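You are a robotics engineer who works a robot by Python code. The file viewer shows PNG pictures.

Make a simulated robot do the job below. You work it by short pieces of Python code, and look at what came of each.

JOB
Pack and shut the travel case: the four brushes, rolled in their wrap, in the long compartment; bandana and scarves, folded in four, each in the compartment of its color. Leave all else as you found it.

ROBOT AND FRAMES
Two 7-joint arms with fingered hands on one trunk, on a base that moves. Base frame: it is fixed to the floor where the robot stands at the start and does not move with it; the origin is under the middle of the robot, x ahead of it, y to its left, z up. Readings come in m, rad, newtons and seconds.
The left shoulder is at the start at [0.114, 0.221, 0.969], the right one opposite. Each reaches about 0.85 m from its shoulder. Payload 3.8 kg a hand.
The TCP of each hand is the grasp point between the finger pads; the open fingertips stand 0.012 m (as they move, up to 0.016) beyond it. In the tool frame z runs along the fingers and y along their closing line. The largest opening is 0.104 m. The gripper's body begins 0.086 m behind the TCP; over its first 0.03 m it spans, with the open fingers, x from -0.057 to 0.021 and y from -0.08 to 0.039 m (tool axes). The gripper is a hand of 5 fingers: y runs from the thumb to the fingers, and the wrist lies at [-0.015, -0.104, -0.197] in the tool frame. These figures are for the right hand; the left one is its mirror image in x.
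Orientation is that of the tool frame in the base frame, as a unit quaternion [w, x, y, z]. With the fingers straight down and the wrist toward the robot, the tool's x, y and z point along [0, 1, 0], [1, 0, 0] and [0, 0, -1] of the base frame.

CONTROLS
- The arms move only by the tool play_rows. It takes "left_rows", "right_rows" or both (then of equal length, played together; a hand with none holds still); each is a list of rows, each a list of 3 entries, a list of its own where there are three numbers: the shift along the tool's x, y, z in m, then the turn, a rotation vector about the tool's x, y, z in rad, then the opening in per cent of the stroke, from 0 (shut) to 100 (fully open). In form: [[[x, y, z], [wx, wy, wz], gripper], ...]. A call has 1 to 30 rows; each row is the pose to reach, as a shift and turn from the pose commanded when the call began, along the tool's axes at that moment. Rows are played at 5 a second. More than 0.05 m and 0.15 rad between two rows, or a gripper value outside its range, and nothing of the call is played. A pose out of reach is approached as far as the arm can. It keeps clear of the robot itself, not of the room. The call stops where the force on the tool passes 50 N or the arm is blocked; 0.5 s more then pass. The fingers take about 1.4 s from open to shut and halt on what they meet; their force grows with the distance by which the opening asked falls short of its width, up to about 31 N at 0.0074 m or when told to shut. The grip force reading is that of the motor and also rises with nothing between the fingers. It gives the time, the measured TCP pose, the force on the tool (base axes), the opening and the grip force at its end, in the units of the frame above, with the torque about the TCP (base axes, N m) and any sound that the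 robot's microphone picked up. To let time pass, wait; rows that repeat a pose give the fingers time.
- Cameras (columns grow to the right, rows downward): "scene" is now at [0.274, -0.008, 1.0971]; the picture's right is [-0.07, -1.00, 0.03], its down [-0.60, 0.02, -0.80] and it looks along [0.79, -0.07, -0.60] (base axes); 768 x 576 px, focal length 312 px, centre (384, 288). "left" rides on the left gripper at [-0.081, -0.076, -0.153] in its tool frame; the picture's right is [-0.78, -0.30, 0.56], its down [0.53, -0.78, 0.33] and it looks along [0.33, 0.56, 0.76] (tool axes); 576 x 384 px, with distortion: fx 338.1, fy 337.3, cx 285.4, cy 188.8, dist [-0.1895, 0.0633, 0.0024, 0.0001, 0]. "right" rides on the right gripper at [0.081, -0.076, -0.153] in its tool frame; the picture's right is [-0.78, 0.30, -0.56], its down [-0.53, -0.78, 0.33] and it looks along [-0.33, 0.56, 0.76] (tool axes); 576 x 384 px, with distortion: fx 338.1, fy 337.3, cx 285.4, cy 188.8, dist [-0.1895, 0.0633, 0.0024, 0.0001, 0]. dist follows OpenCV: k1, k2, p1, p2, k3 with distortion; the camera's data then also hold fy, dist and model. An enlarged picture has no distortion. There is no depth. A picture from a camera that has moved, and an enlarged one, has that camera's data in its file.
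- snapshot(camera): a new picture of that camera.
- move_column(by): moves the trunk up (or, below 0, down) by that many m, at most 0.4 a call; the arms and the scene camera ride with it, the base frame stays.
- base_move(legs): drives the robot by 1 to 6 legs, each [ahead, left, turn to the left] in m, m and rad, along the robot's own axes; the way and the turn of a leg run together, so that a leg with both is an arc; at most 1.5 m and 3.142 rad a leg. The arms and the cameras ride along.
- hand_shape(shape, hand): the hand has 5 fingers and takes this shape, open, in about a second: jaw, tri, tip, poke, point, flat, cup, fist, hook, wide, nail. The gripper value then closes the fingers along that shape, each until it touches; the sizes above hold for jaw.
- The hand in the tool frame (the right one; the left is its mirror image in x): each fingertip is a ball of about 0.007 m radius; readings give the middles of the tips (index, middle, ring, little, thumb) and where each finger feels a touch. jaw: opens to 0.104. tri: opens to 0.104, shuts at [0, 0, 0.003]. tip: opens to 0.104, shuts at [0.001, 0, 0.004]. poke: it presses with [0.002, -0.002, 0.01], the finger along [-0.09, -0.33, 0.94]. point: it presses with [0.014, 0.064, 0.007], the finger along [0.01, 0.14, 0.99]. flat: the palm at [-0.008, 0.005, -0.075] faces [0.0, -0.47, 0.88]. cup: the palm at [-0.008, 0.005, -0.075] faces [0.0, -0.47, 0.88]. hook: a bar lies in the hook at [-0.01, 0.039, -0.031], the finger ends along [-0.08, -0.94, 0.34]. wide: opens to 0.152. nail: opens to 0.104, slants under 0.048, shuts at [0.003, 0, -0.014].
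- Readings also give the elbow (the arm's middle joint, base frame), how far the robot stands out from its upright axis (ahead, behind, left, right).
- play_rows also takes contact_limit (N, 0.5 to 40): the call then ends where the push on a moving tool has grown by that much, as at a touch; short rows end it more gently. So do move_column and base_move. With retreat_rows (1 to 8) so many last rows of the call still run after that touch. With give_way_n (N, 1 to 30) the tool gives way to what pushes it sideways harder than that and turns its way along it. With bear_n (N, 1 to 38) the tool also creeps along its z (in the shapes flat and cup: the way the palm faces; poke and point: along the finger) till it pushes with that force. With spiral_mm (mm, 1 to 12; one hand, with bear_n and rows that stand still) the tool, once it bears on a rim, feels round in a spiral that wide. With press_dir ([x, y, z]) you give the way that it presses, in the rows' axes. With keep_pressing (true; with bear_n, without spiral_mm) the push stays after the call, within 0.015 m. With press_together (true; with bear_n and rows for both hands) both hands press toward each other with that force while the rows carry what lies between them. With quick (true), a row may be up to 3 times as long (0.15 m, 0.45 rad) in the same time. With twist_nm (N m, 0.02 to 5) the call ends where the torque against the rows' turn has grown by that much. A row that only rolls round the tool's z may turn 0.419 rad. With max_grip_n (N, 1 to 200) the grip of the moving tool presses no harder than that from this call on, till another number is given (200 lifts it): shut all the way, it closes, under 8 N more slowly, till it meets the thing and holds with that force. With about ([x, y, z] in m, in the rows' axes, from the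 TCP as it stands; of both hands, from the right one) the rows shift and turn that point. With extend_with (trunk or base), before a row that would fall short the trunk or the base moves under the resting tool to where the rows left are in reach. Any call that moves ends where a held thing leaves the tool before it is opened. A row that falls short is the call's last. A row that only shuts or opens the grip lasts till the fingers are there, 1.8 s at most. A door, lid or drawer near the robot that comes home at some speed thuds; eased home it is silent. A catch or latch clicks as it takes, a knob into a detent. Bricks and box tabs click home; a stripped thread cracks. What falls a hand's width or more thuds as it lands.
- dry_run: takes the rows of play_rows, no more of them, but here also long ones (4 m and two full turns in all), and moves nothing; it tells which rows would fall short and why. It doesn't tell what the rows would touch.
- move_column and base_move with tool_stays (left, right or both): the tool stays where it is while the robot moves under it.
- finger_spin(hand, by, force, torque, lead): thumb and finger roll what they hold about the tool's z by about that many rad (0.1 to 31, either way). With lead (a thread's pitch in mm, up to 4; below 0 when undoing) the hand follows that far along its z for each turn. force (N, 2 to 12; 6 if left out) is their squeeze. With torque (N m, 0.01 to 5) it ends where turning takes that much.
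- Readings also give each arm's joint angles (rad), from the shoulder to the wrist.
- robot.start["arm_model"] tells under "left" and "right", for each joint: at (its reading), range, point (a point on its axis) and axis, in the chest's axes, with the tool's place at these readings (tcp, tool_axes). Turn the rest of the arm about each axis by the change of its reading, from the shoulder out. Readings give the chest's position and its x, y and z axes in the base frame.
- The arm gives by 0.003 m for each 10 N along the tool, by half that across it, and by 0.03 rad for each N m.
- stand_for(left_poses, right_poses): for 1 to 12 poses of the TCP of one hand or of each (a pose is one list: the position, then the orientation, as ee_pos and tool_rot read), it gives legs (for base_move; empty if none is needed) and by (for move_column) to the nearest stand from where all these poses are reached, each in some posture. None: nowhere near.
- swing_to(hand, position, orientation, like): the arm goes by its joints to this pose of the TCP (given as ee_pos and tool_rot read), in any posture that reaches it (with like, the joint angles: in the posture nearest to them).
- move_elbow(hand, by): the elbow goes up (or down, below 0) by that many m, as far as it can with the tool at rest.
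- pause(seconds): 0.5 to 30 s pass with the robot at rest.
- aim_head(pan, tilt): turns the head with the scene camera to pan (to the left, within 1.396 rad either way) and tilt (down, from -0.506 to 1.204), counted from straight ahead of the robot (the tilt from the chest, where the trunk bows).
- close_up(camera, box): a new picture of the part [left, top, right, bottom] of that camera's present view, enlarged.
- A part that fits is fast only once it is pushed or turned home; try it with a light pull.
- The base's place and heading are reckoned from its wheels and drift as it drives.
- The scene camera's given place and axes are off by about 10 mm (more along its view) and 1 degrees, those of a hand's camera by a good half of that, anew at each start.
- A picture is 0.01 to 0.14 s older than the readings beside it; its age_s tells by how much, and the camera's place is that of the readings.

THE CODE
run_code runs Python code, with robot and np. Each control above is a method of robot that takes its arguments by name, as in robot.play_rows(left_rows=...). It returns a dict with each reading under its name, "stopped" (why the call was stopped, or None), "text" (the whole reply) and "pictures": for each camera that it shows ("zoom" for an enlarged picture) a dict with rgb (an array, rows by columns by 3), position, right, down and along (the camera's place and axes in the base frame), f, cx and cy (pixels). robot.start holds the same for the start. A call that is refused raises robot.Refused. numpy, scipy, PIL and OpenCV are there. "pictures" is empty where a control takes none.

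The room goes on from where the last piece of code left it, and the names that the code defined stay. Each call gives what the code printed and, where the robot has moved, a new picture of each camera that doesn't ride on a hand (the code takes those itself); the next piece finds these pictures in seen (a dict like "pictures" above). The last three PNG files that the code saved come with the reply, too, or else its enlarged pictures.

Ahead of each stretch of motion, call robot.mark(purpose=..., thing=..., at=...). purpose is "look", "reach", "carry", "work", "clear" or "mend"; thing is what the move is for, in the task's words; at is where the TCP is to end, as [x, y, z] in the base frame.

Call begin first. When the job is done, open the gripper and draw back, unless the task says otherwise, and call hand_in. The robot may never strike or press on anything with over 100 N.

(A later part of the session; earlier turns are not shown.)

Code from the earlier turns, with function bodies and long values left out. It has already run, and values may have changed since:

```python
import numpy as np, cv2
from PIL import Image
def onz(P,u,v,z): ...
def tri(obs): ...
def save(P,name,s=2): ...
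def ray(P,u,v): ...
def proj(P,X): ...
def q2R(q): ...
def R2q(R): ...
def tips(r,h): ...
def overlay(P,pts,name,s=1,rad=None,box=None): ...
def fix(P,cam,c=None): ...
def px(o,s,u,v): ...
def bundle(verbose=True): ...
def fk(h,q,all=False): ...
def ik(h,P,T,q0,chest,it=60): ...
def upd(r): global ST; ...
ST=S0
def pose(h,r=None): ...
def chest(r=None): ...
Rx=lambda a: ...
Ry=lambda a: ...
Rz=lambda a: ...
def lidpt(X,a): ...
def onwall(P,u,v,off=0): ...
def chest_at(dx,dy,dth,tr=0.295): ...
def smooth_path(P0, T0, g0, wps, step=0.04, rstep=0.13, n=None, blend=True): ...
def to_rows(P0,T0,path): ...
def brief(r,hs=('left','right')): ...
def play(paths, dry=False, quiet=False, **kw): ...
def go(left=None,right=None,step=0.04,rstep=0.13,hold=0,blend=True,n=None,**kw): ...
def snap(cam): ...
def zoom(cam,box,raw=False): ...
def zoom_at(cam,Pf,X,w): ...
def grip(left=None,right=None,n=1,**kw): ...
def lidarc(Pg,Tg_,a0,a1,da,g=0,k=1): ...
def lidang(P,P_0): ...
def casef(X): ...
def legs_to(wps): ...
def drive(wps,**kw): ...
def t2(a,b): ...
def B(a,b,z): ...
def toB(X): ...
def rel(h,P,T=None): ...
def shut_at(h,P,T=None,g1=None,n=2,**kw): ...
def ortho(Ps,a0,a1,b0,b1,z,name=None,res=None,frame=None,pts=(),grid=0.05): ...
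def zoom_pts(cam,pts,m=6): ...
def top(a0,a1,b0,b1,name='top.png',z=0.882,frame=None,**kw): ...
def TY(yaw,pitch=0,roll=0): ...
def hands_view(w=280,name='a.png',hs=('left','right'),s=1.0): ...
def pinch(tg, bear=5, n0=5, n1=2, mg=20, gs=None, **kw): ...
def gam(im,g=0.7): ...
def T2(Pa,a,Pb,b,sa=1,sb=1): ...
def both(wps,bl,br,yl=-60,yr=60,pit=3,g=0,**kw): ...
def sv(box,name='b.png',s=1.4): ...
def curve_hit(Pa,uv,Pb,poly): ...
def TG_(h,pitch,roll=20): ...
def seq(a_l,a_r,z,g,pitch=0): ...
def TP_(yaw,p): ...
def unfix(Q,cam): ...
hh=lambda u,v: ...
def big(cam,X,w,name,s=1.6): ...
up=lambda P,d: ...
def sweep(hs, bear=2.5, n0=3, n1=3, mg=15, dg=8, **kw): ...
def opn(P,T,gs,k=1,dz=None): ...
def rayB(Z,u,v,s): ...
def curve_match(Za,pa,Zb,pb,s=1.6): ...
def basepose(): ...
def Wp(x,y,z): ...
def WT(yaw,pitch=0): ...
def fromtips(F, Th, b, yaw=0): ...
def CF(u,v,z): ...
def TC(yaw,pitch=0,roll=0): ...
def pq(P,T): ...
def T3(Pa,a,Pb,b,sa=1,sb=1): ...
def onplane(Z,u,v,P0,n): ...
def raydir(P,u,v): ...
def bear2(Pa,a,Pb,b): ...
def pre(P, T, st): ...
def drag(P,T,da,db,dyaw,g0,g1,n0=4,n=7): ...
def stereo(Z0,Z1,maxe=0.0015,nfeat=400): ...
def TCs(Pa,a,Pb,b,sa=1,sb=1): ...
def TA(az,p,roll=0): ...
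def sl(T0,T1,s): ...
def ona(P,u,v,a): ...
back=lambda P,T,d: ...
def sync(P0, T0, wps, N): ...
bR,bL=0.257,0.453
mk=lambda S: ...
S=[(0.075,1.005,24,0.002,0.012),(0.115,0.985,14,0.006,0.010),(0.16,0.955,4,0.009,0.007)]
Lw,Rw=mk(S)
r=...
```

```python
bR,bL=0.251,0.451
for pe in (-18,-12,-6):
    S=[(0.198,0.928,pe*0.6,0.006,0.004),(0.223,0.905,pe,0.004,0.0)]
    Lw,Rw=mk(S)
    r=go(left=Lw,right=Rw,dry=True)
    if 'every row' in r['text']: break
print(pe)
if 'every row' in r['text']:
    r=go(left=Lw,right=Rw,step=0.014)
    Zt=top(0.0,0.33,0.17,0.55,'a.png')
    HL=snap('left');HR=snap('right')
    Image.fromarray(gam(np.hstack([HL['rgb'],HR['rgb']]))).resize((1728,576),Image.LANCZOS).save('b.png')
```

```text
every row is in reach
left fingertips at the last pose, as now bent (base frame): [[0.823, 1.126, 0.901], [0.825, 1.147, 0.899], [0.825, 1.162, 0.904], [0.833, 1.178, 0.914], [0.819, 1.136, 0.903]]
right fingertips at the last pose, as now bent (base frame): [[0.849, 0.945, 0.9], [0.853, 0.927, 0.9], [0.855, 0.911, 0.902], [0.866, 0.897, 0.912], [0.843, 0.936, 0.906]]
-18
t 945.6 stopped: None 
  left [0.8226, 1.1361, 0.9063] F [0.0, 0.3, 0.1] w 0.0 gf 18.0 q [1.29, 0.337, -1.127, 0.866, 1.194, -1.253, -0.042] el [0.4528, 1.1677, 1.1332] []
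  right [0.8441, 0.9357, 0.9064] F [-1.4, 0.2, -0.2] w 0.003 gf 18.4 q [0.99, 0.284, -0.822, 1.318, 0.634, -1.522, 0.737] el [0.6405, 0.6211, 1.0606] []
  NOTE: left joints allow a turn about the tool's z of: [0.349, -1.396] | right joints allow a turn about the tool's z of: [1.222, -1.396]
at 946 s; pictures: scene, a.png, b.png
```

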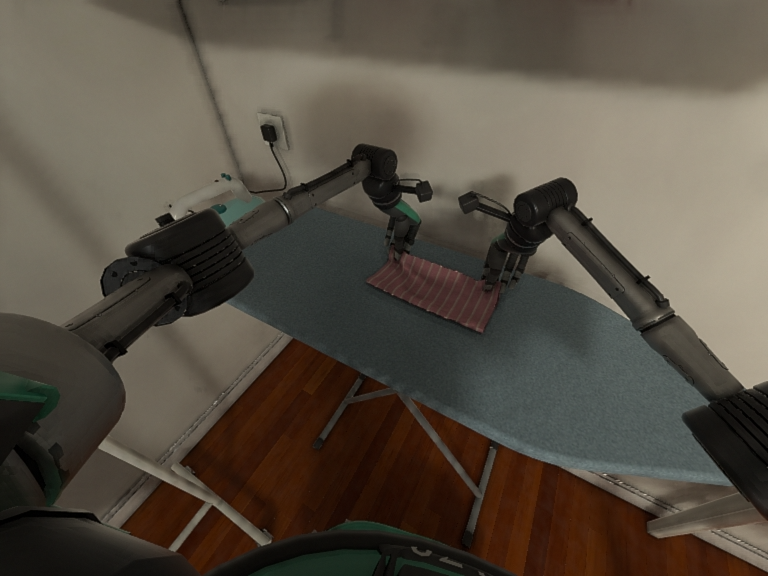

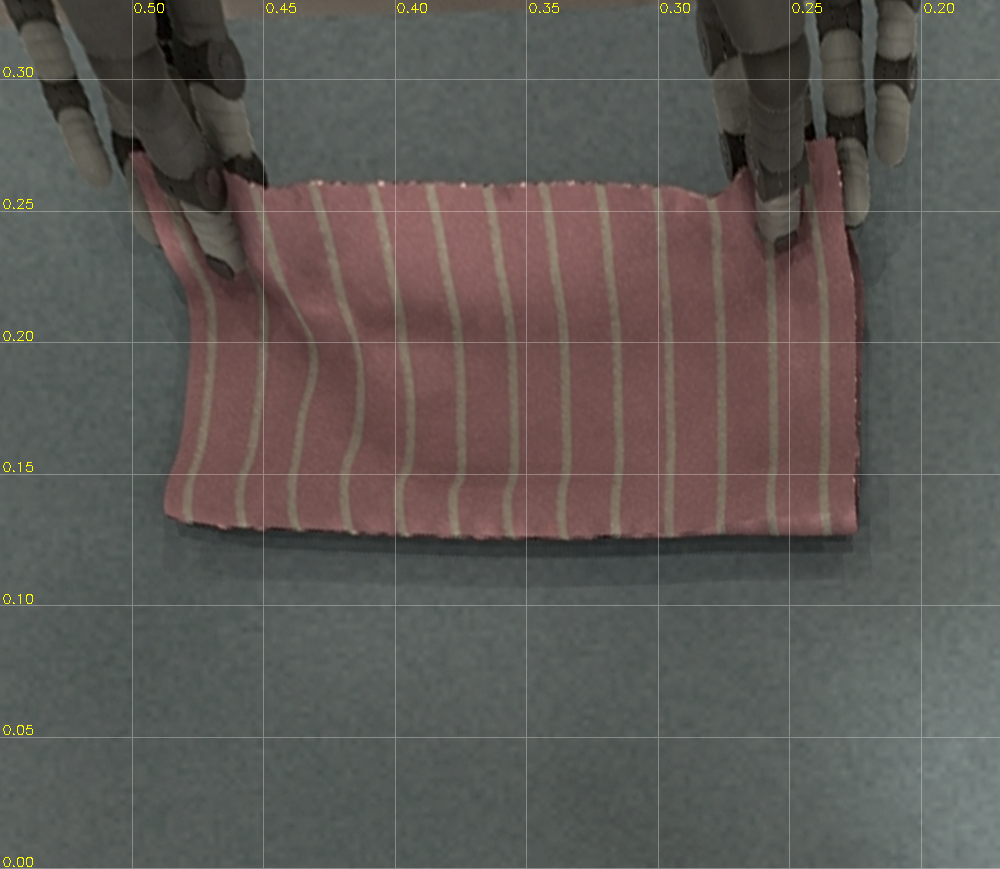

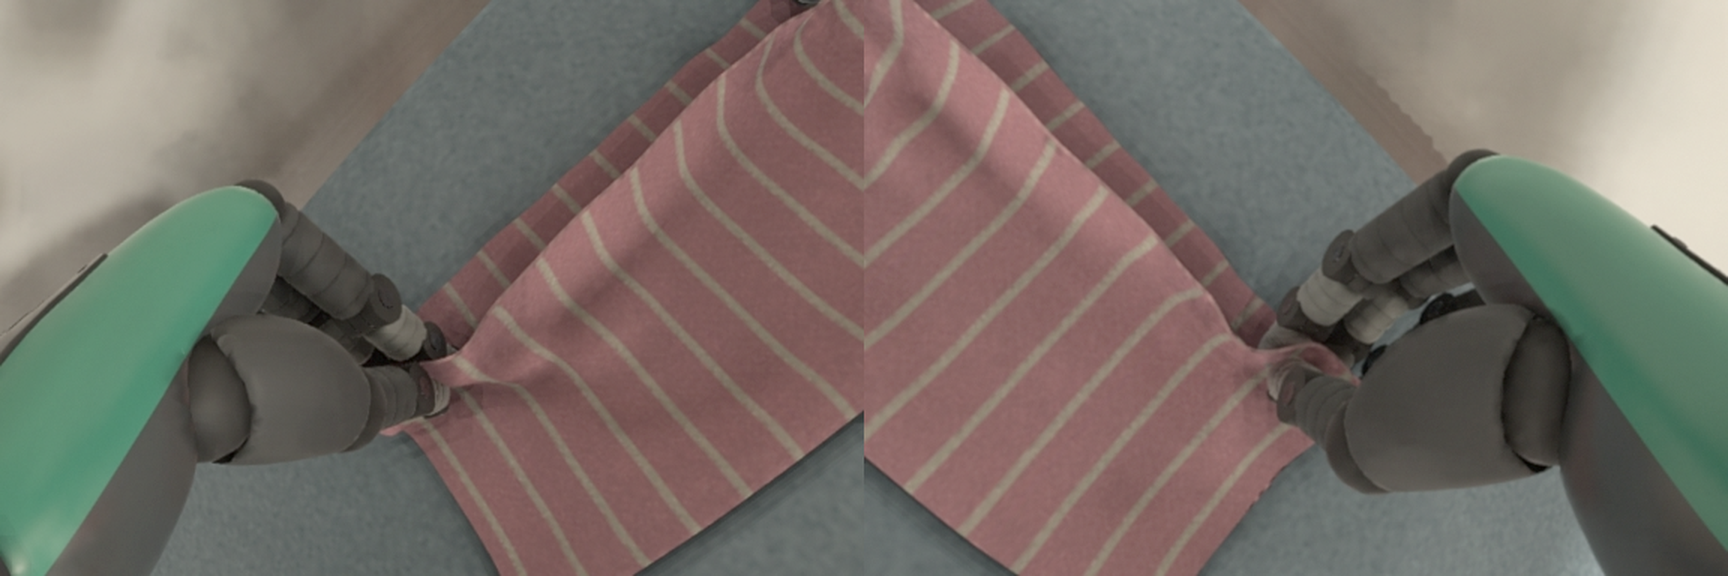

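```python
mkg=lambda S:([(B(a-0.004,bL,z),TY(-12,p),g) for a,z,p,g in S],[(B(a,bR,z),TY(14,p),g) for a,z,p,g in S])
L1w,R1w=mkg([(0.224,0.901,-15,0)])
L2w,R2w=mkg([(0.245,0.902,-8,24),(0.275,0.908,0,26),(0.275,0.95,10,30)])
r=go(left=L1w+L2w,right=R1w+R2w,dry=True)
if 'every row' in r['text']:
    r=go(left=L1w,right=R1w)
    robot.mark(purpose='clear',thing='pink scarf',at=[float(v) for v in R2w[-1][0]])
    r=grip(left=24,right=24)
    r=go(left=L2w,right=R2w,step=0.012)
    Zt=top(0.0,0.33,0.17,0.55,'a.png')
    HL=snap('left');HR=snap('right')
    Image.fromarray(gam(np.hstack([HL['rgb'],HR['rgb']]))).resize((1728,576),Image.LANCZOS).save('b.png')
```

```text
every row is in reach
left fingertips at the last pose, as now bent (base frame): [[0.877, 1.129, 0.945], [0.879, 1.151, 0.945], [0.877, 1.165, 0.95], [0.879, 1.18, 0.963], [0.872, 1.139, 0.946]]
right fingertips at the last pose, as now bent (base frame): [[0.902, 0.95, 0.946], [0.906, 0.932, 0.948], [0.907, 0.916, 0.95], [0.912, 0.901, 0.964], [0.895, 0.941, 0.949]]
t 946.7 stopped: None 
  left [0.8233, 1.135, 0.8999] F [0.1, -0.7, 0.5] w 0.0 gf 17.6 q [1.253, 0.384, -1.129, 0.96, 1.162, -1.201, 0.002] el [0.4471, 1.1738, 1.1241] []
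  right [0.8457, 0.9363, 0.8989] F [-0.3, 0.2, 0.2] w 0.003 gf 17.4 q [0.965, 0.298, -0.843, 1.358, 0.586, -1.492, 0.763] el [0.6375, 0.6181, 1.0562] []
  NOTE: left joints allow a turn about the tool's z of: [0.524, -1.396] | right joints allow a turn about the tool's z of: [1.222, -1.571]
t 948.0 stopped: None 
  left [0.8234, 1.1349, 0.9003] F [0.1, -0.4, 0.4] w 0.0284 gf 0.0 q [1.255, 0.382, -1.129, 0.958, 1.164, -1.201, 0.0] el [0.4463, 1.1725, 1.1267] []
  right [0.8458, 0.9365, 0.8987] F [0.5, 0.3, -0.6] w 0.0274 gf 0.1 q [0.965, 0.298, -0.843, 1.356, 0.586, -1.492, 0.761] el [0.6396, 0.6168, 1.0562] []
  NOTE: left joints allow a turn about the tool's z of: [0.524, -1.396] | right joints allow a turn about the tool's z of: [1.222, -1.571]
t 950.3 stopped: None 
  left [0.8734, 1.1382, 0.9493] F [1.4, 0.2, -0.5] w 0.0305 gf 0.0 q [1.196, 0.529, -1.098, 1.229, 1.009, -0.843, 0.117] el [0.4165, 1.205, 1.1148] []
  right [0.8947, 0.9379, 0.951] F [-0.3, -0.3, 0.0] w 0.0327 gf 0.1 q [0.976, 0.389, -0.932, 1.548, 0.271, -1.342, 0.881] el [0.6426, 0.589, 1.0581] []
  NOTE: left joints allow a turn about the tool's z of: [0.873, -1.92] | right joints allow a turn about the tool's z of: [1.571, -1.92]
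at 950 s; pictures: scene, a.png, b.png
```

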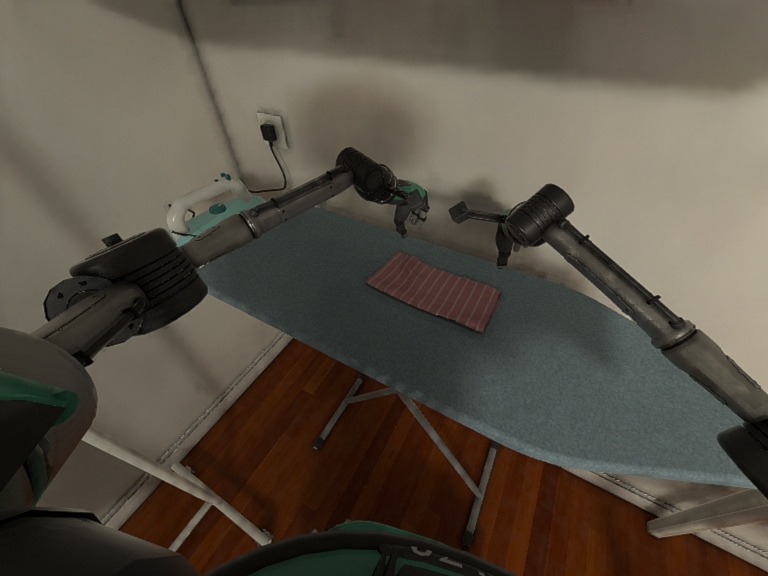

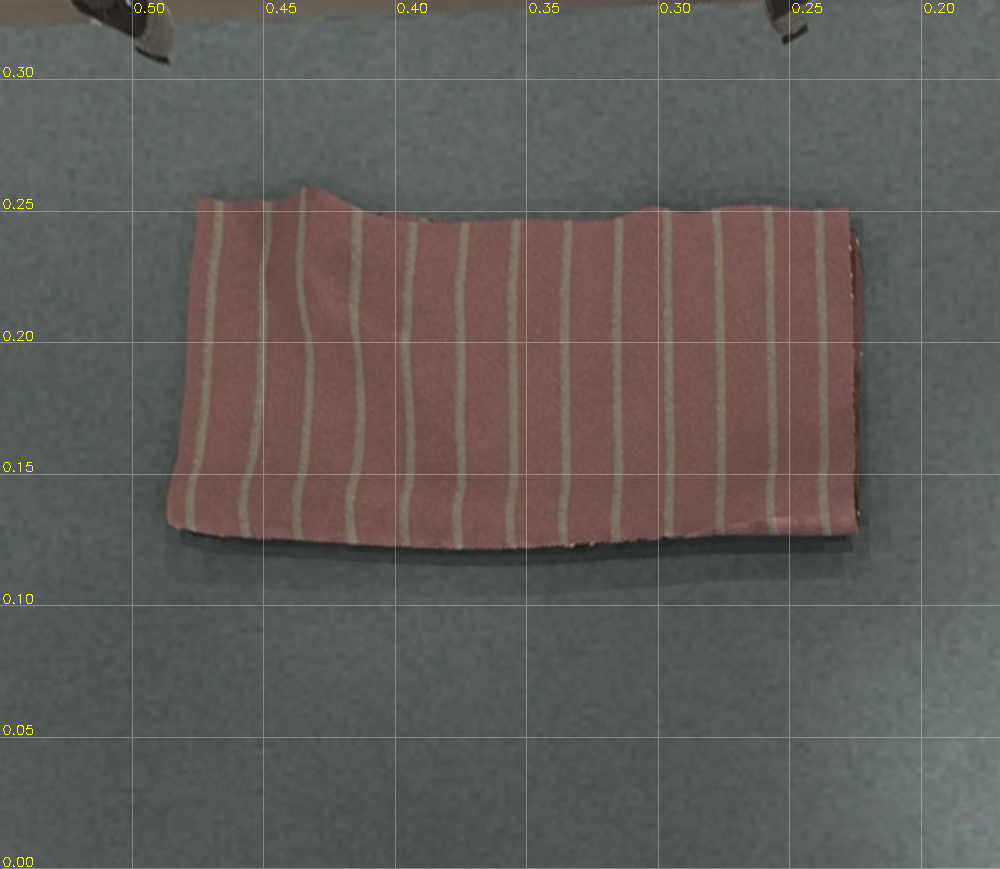

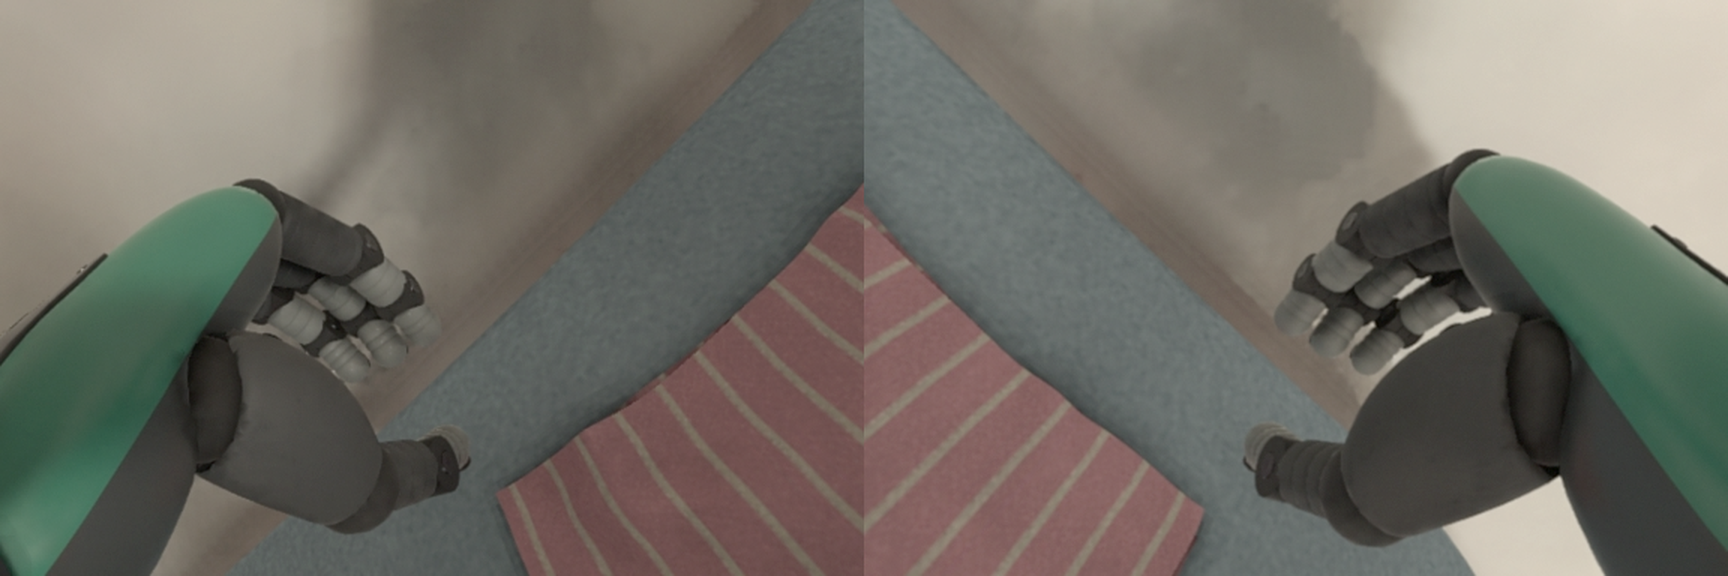

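```python
Lw=[(B(0.20,0.40,0.965),TY(-5,4),38),(B(0.13,0.352,0.935),TY(0,-1),38),(B(0.129,0.352,0.908),TY(0,-1),38)]
Rw=[(B(0.25,0.22,1.0),TY(40,5),45),(B(0.21,0.21,1.02),TY(80,0),60)]
r=go(left=Lw,right=Rw,dry=True)
if 'every row' in r['text']:
    robot.mark(purpose='reach',thing='pink scarf',at=[float(v) for v in B(0.129,0.352,0.898)])
    r=go(left=Lw,right=Rw,step=0.03)
    PL=snap('left');ZL=zoom_at('left',PL,pose('left')[0],300)
    Image.fromarray(gam(ZL['rgb'])).resize((1152,768),Image.LANCZOS).save('b.png')
    Zt=top(0.0,0.33,0.17,0.55,'a.png')
    print([toB(t) for t in tips(ST,'left')])
```

```text
every row is in reach
left fingertips at the last pose, as now bent (base frame): [[0.763, 1.023, 0.904], [0.763, 1.04, 0.904], [0.761, 1.056, 0.908], [0.762, 1.073, 0.92], [0.718, 1.025, 0.905]]
right fingertips at the last pose, as now bent (base frame): [[0.83, 0.918, 1.017], [0.847, 0.917, 1.017], [0.864, 0.916, 1.021], [0.878, 0.917, 1.033], [0.833, 0.871, 1.018]]
t 952.7 stopped: None 
  left [0.7407, 1.0275, 0.9081] F [0.2, -0.5, 1.1] w 0.0391 gf 0.1 q [1.045, 0.661, -1.206, 1.843, 0.66, -1.218, 0.841] el [0.371, 1.2234, 1.0902] []
  right [0.8337, 0.896, 1.0212] F [0.5, -0.2, -0.1] w 0.0599 gf 0.0 q [1.079, 0.583, -0.761, 1.545, 1.316, -1.388, -0.417] el [0.6568, 0.5427, 1.0998] []
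  NOTE: left joints allow a turn about the tool's z of: [2.618, -1.745] | right joints allow a turn about the tool's z of: [3.316, -1.396]
[array([0.1556, 0.3455, 0.9033]), array([0.1558, 0.3622, 0.9041]), array([0.1555, 0.3785, 0.9081]), array([0.1573, 0.3943, 0.9194]), array([0.1006, 0.3524, 0.9054])]
at 953 s; pictures: scene, b.png, a.png
```

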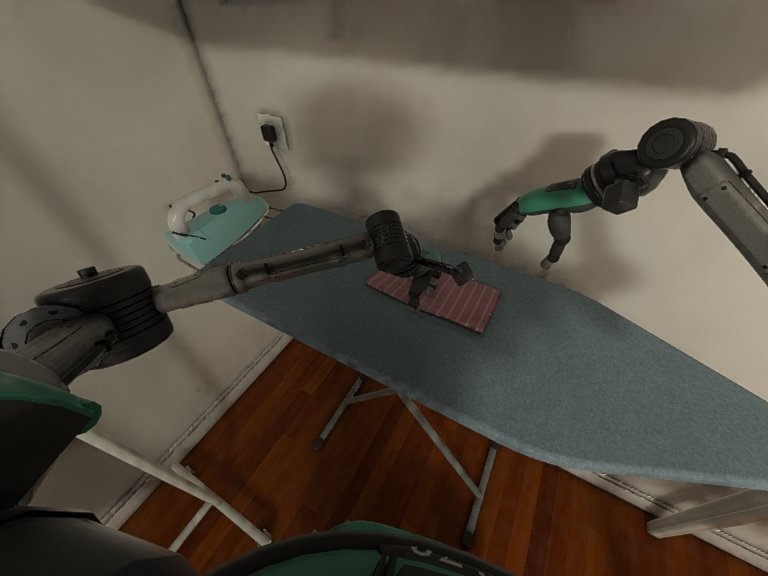

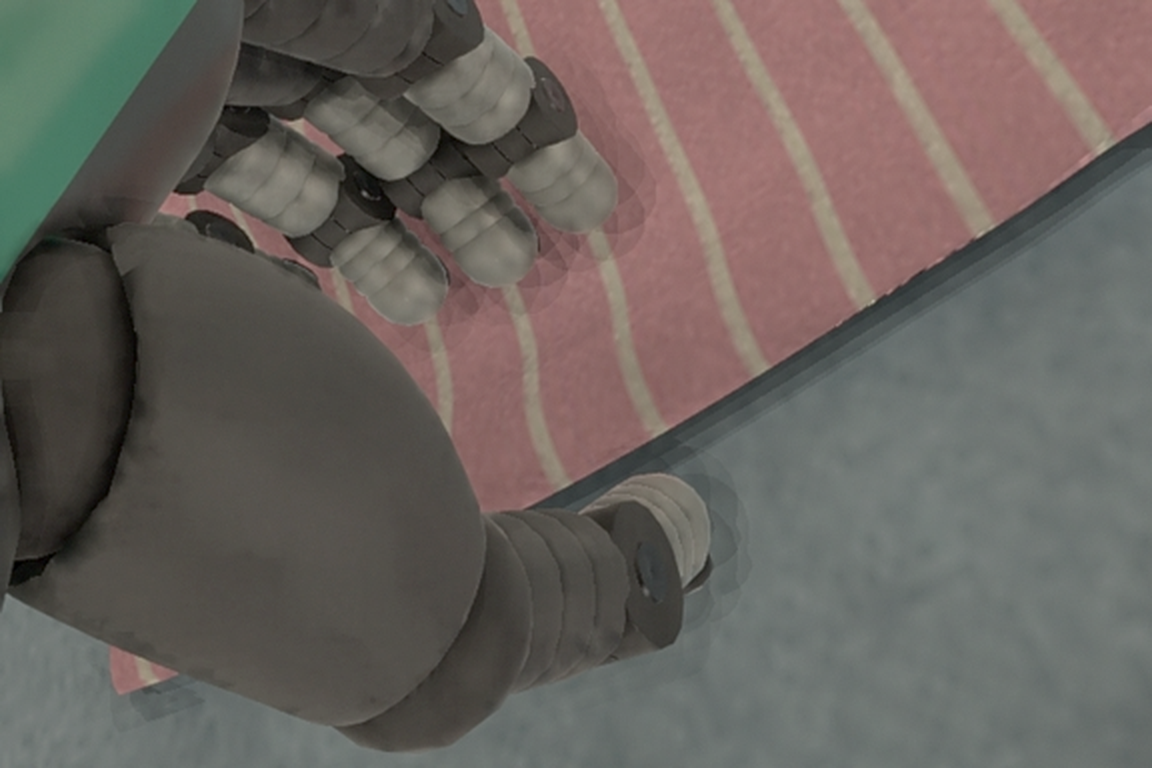

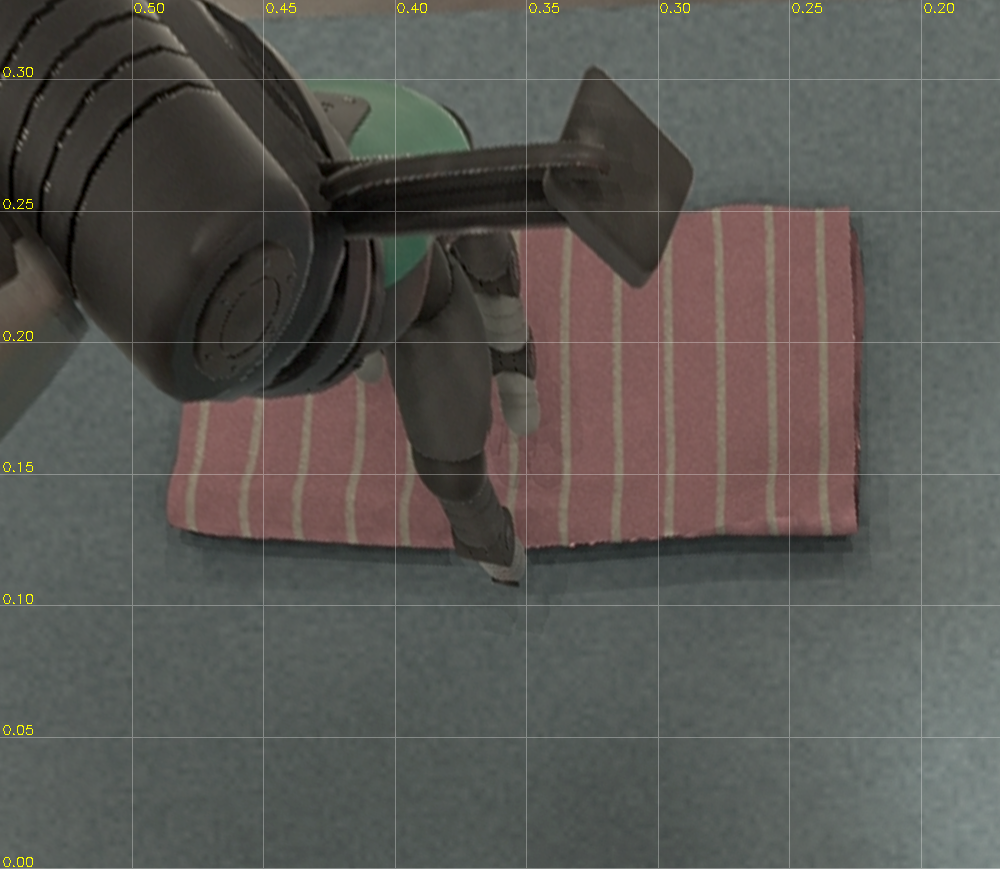

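```python
print(T2(Zt,(0,0),ZL,(0,0)) if False else '', toB(onz(ZL,660/2,433/2,0.888)))
r=go(left=[(B(0.128,0.352,0.898),TY(0,-1),38)])
r=sweep({'left':0.9},bear=2.5,n0=4)
PL=snap('left');ZL=zoom_at('left',PL,pose('left')[0],300)
Image.fromarray(gam(ZL['rgb'])).resize((1152,768),Image.LANCZOS).save('b.png')
Zt=top(0.0,0.33,0.17,0.55,'a.png');print(toB(pose('left')[0]))
```

```text
[0.1207 0.3527 0.888 ]
t 953.3 stopped: None 
  left [0.7389, 1.029, 0.8961] F [0.1, 0.4, 0.2] w 0.0391 gf 0.0 q [1.031, 0.658, -1.216, 1.833, 0.644, -1.208, 0.841] el [0.3666, 1.2223, 1.0865] []
  NOTE: left joints allow a turn about the tool's z of: [2.618, -1.92]
t 956.3 stopped: None 
  left [0.759, 1.0294, 0.8929] F [0.9, -0.1, 4.6] w 0.0 gf 7.5 q [1.044, 0.609, -1.215, 1.747, 0.648, -1.183, 0.81] el [0.3812, 1.2118, 1.0852] []
  NOTE: left joints allow a turn about the tool's z of: [2.094, -1.745]
[0.1471 0.3518 0.8929]
at 957 s; pictures: scene, b.png, a.png
```

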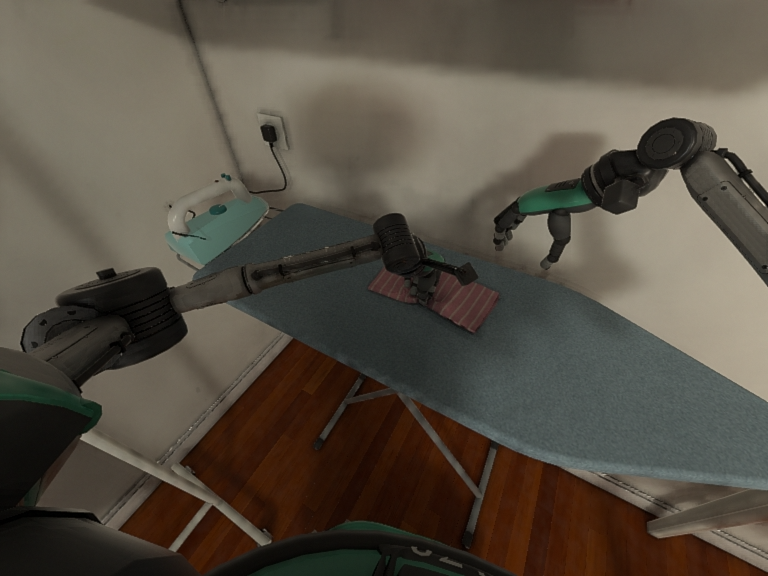

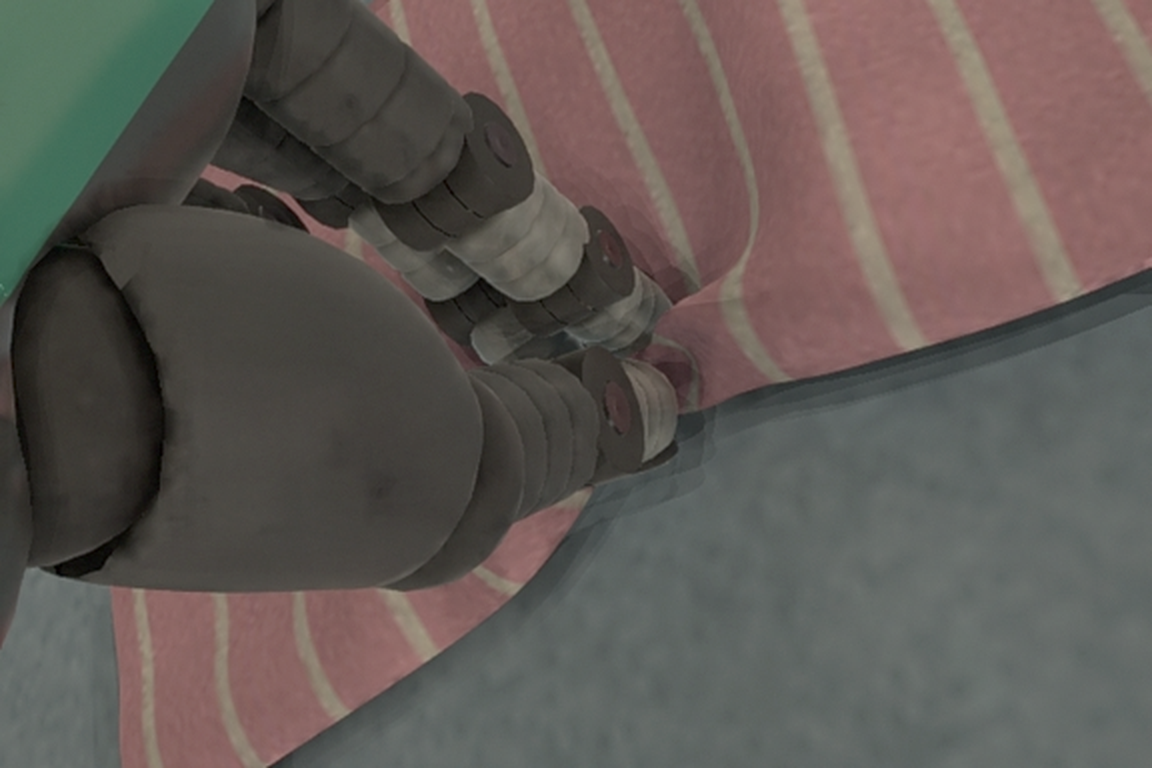

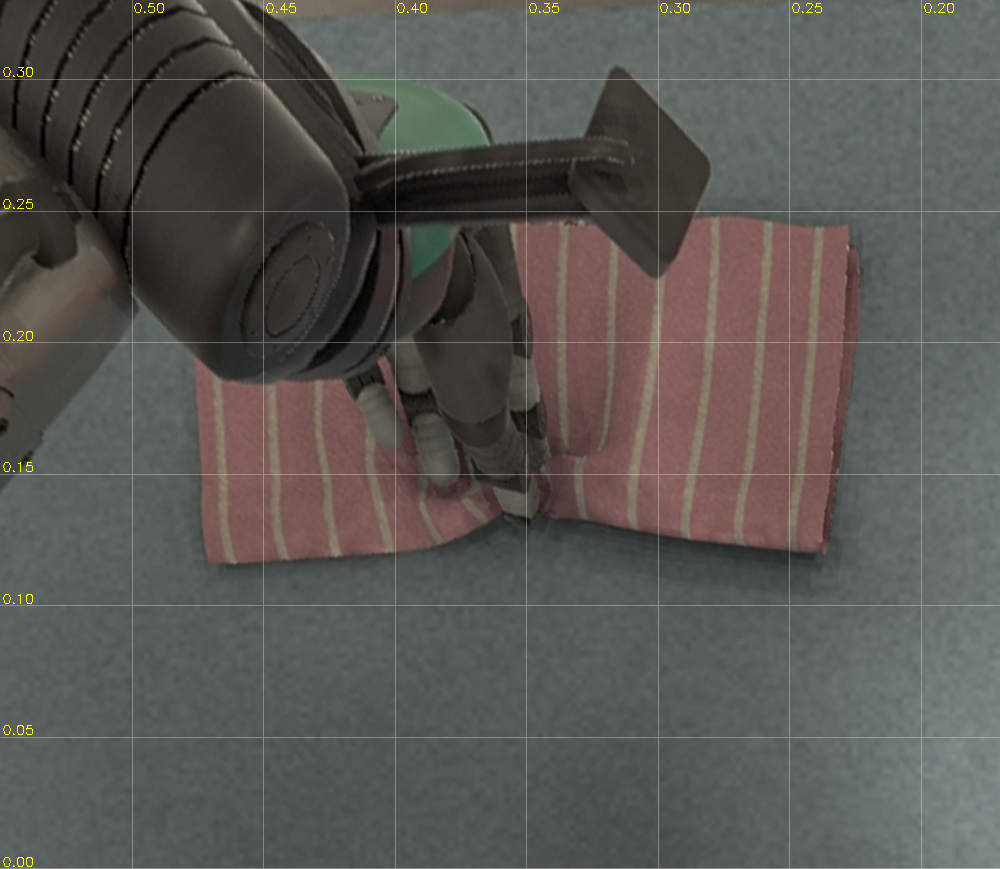

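```python
robot.mark(purpose='work',thing='pink scarf',at=[float(v) for v in B(0.12,0.355,1.0)])
r=go(left=[(B(0.15,0.352,0.905),TY(0,4),0),(B(0.152,0.353,0.928),TY(0,16),0)],step=0.008,max_grip_n=18)
PL=snap('left');ZL=zoom_at('left',PL,pose('left')[0],400)
Image.fromarray(gam(ZL['rgb'])).resize((1152,768),Image.LANCZOS).save('b.png')
ZS=big('scene',B(0.17,0.355,0.90),200,'a.png',1.3)
```

```text
t 958.5 stopped: None 
  left [0.7619, 1.0306, 0.9264] F [-0.1, 0.6, -1.1] w 0.0 gf 18.5 q [0.949, 0.721, -1.182, 1.944, 0.339, -1.051, 0.984] el [0.3447, 1.2293, 1.0763] []
  NOTE: left joints allow a turn about the tool's z of: [3.665, -1.396]
at 959 s; pictures: scene, b.png, a.png
```

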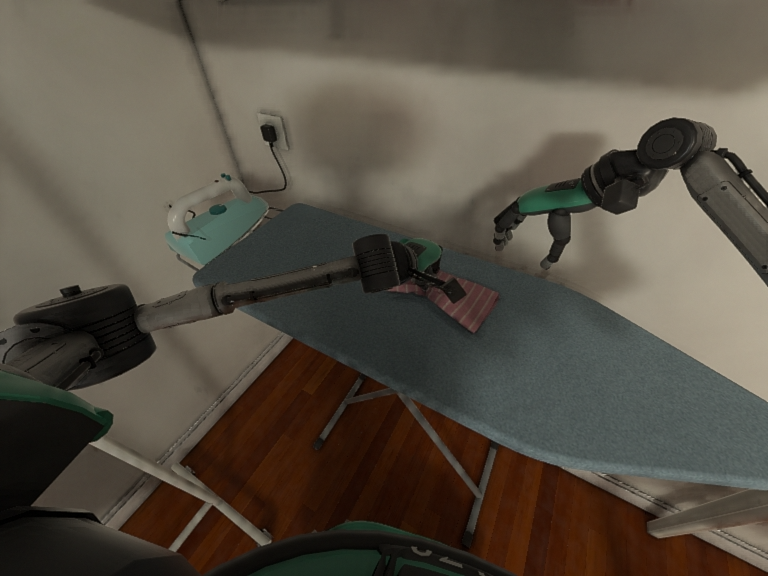

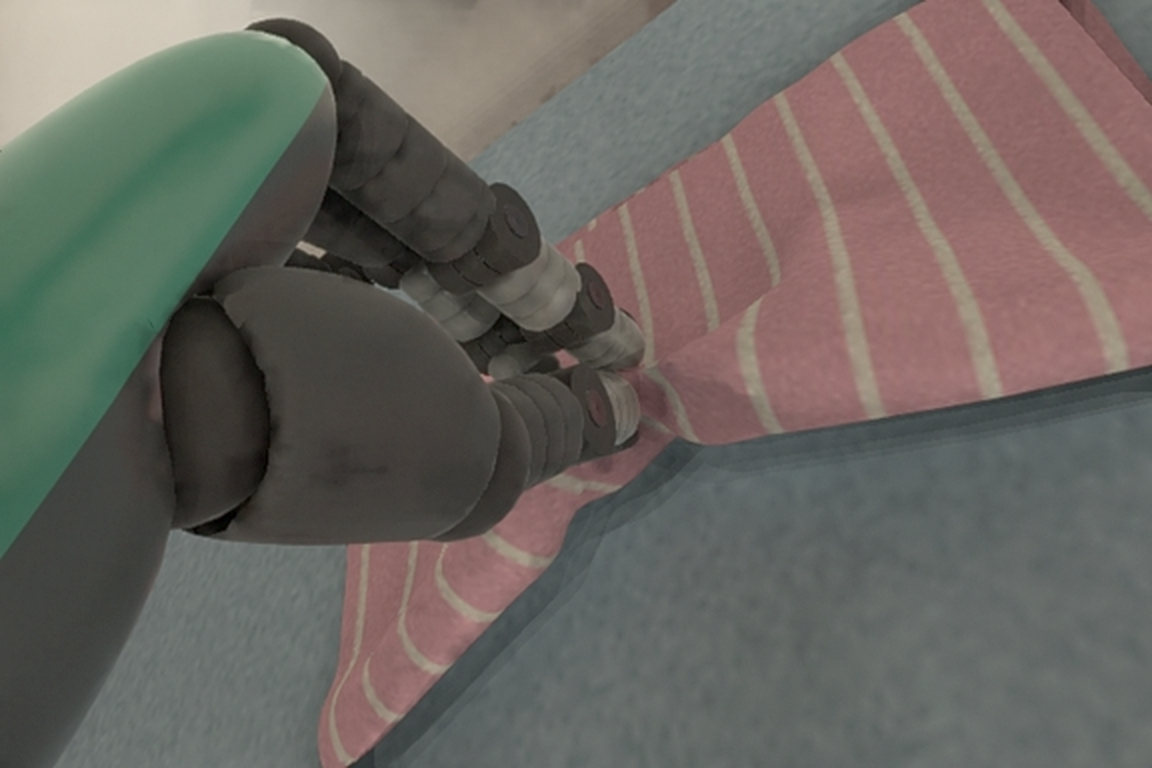

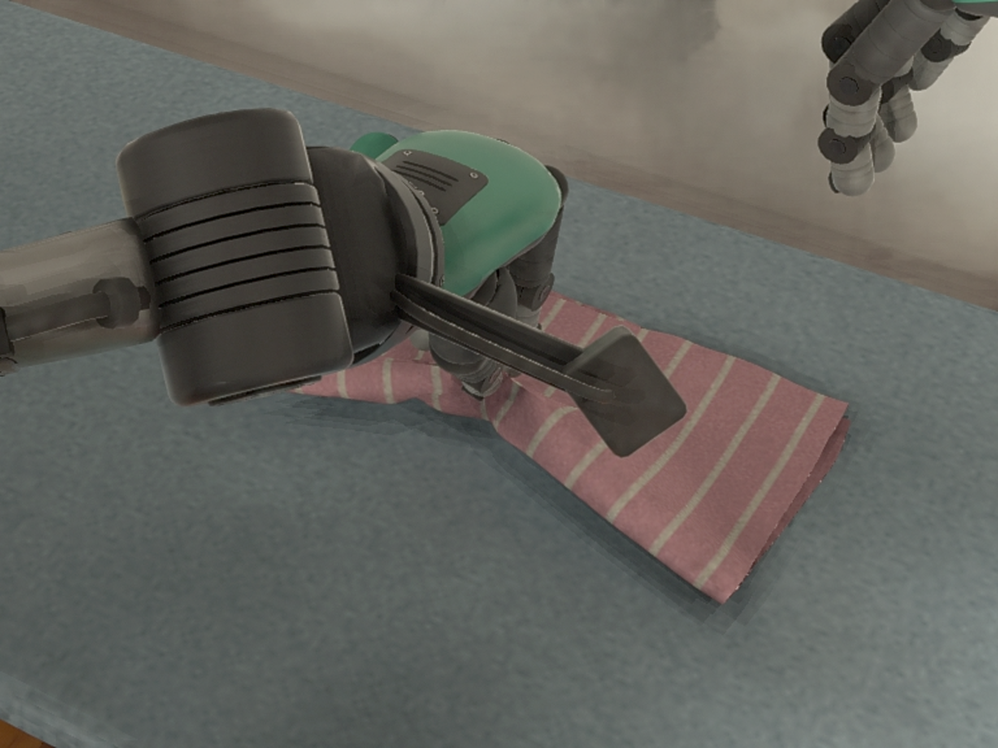

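```python
PR=snap('right');ZR=zoom_at('right',PR,B(0.155,0.35,0.905),170)
Image.fromarray(gam(ZR['rgb'])).resize((1152,768),Image.LANCZOS).save('b.png')
ZS=big('scene',B(0.145,0.355,0.905),70,'a.png',1.3)
PL=snap('left');ZL=zoom_at('left',PL,B(0.147,0.35,0.91),130)
Image.fromarray(gam(ZL['rgb'])).resize((1152,768),Image.LANCZOS).save('c.png')
```

```text
at 959 s; pictures: b.png, a.png, c.png
```

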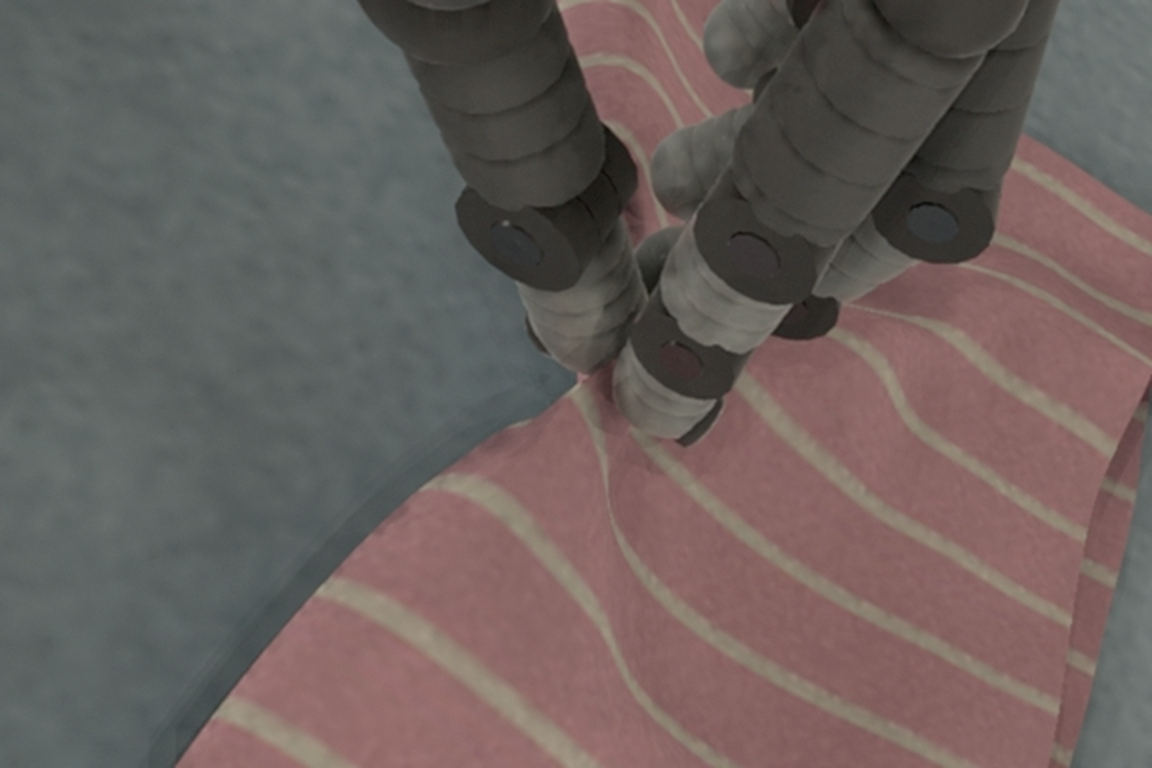

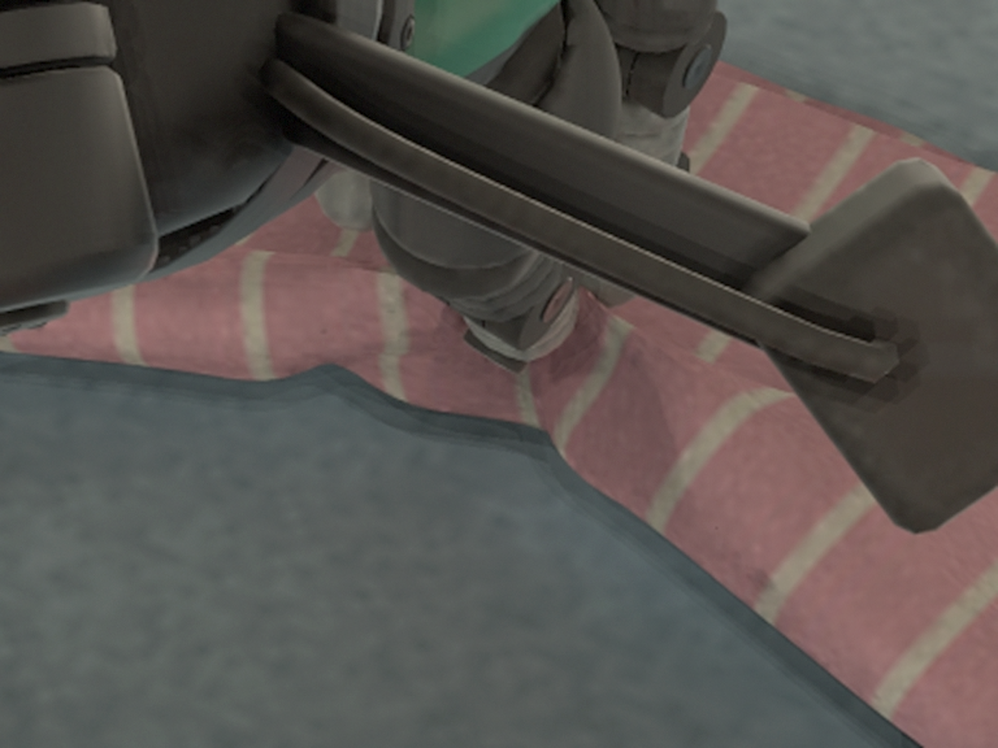

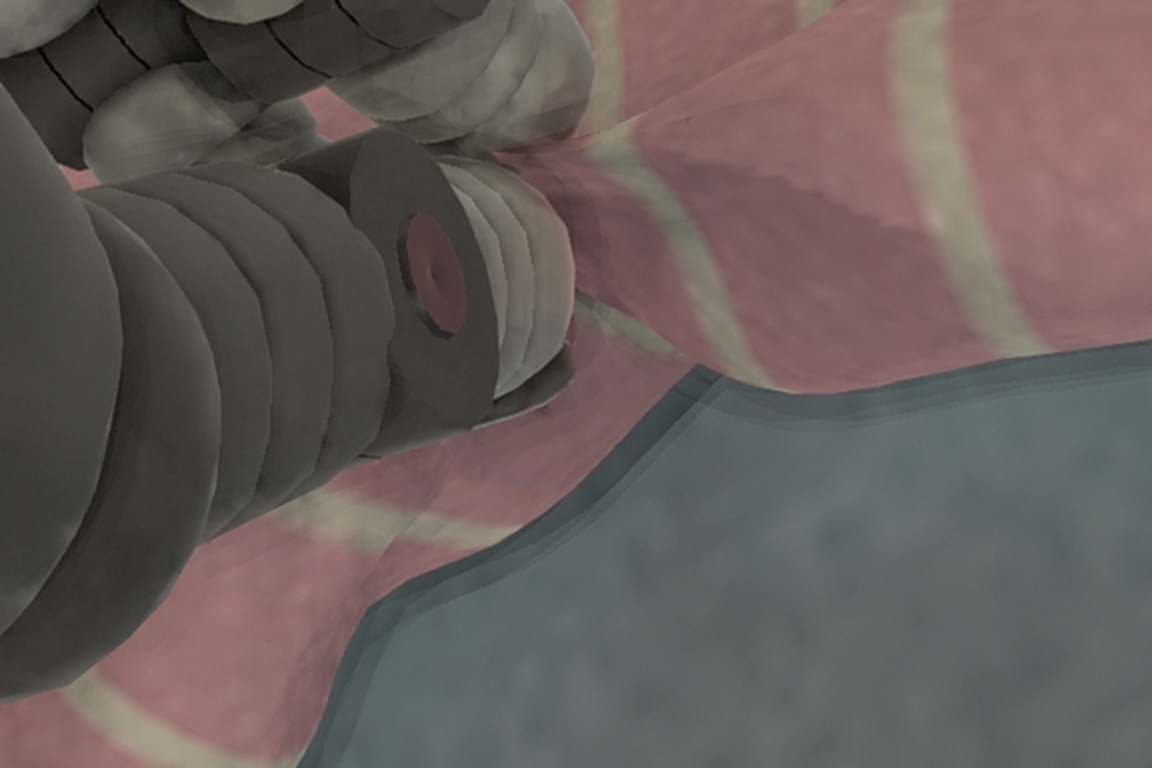

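```python
Lw=[(B(0.135,0.354,0.965),TY(0,42),0),(B(0.115,0.355,1.0),TY(0,66),0)]
r=go(left=Lw,dry=True)
if 'every row' in r['text']:
    r=go(left=Lw,step=0.012,rstep=0.1)
    PR=snap('right');ZR=zoom_at('right',PR,B(0.16,0.35,0.93),330)
    Image.fromarray(gam(ZR['rgb'])).resize((1152,768),Image.LANCZOS).save('b.png')
    ZS=big('scene',B(0.16,0.355,0.92),170,'a.png',1.3)
    PL=snap('left');ZL=zoom_at('left',PL,B(0.15,0.35,0.94),400)
    Image.fromarray(gam(ZL['rgb'])).resize((1152,768),Image.LANCZOS).save('c.png')
```

```text
every row is in reach
left fingertips at the last pose, as now bent (base frame): [[0.735, 1.024, 1.003], [0.731, 1.041, 1.001], [0.726, 1.058, 1.001], [0.714, 1.071, 1.007], [0.729, 1.03, 0.993]]
t 961.4 stopped: None 
  left [0.7269, 1.03, 1.0006] F [-0.2, 0.2, -0.6] w 0.0 gf 18.1 q [0.463, 0.853, -1.08, 2.11, -1.204, -0.841, 1.859] el [0.2447, 1.2238, 1.0292] []
  NOTE: left joints allow a turn about the tool's z of: [1.92, -2.443]
at 962 s; pictures: scene, b.png, a.png, c.png
```

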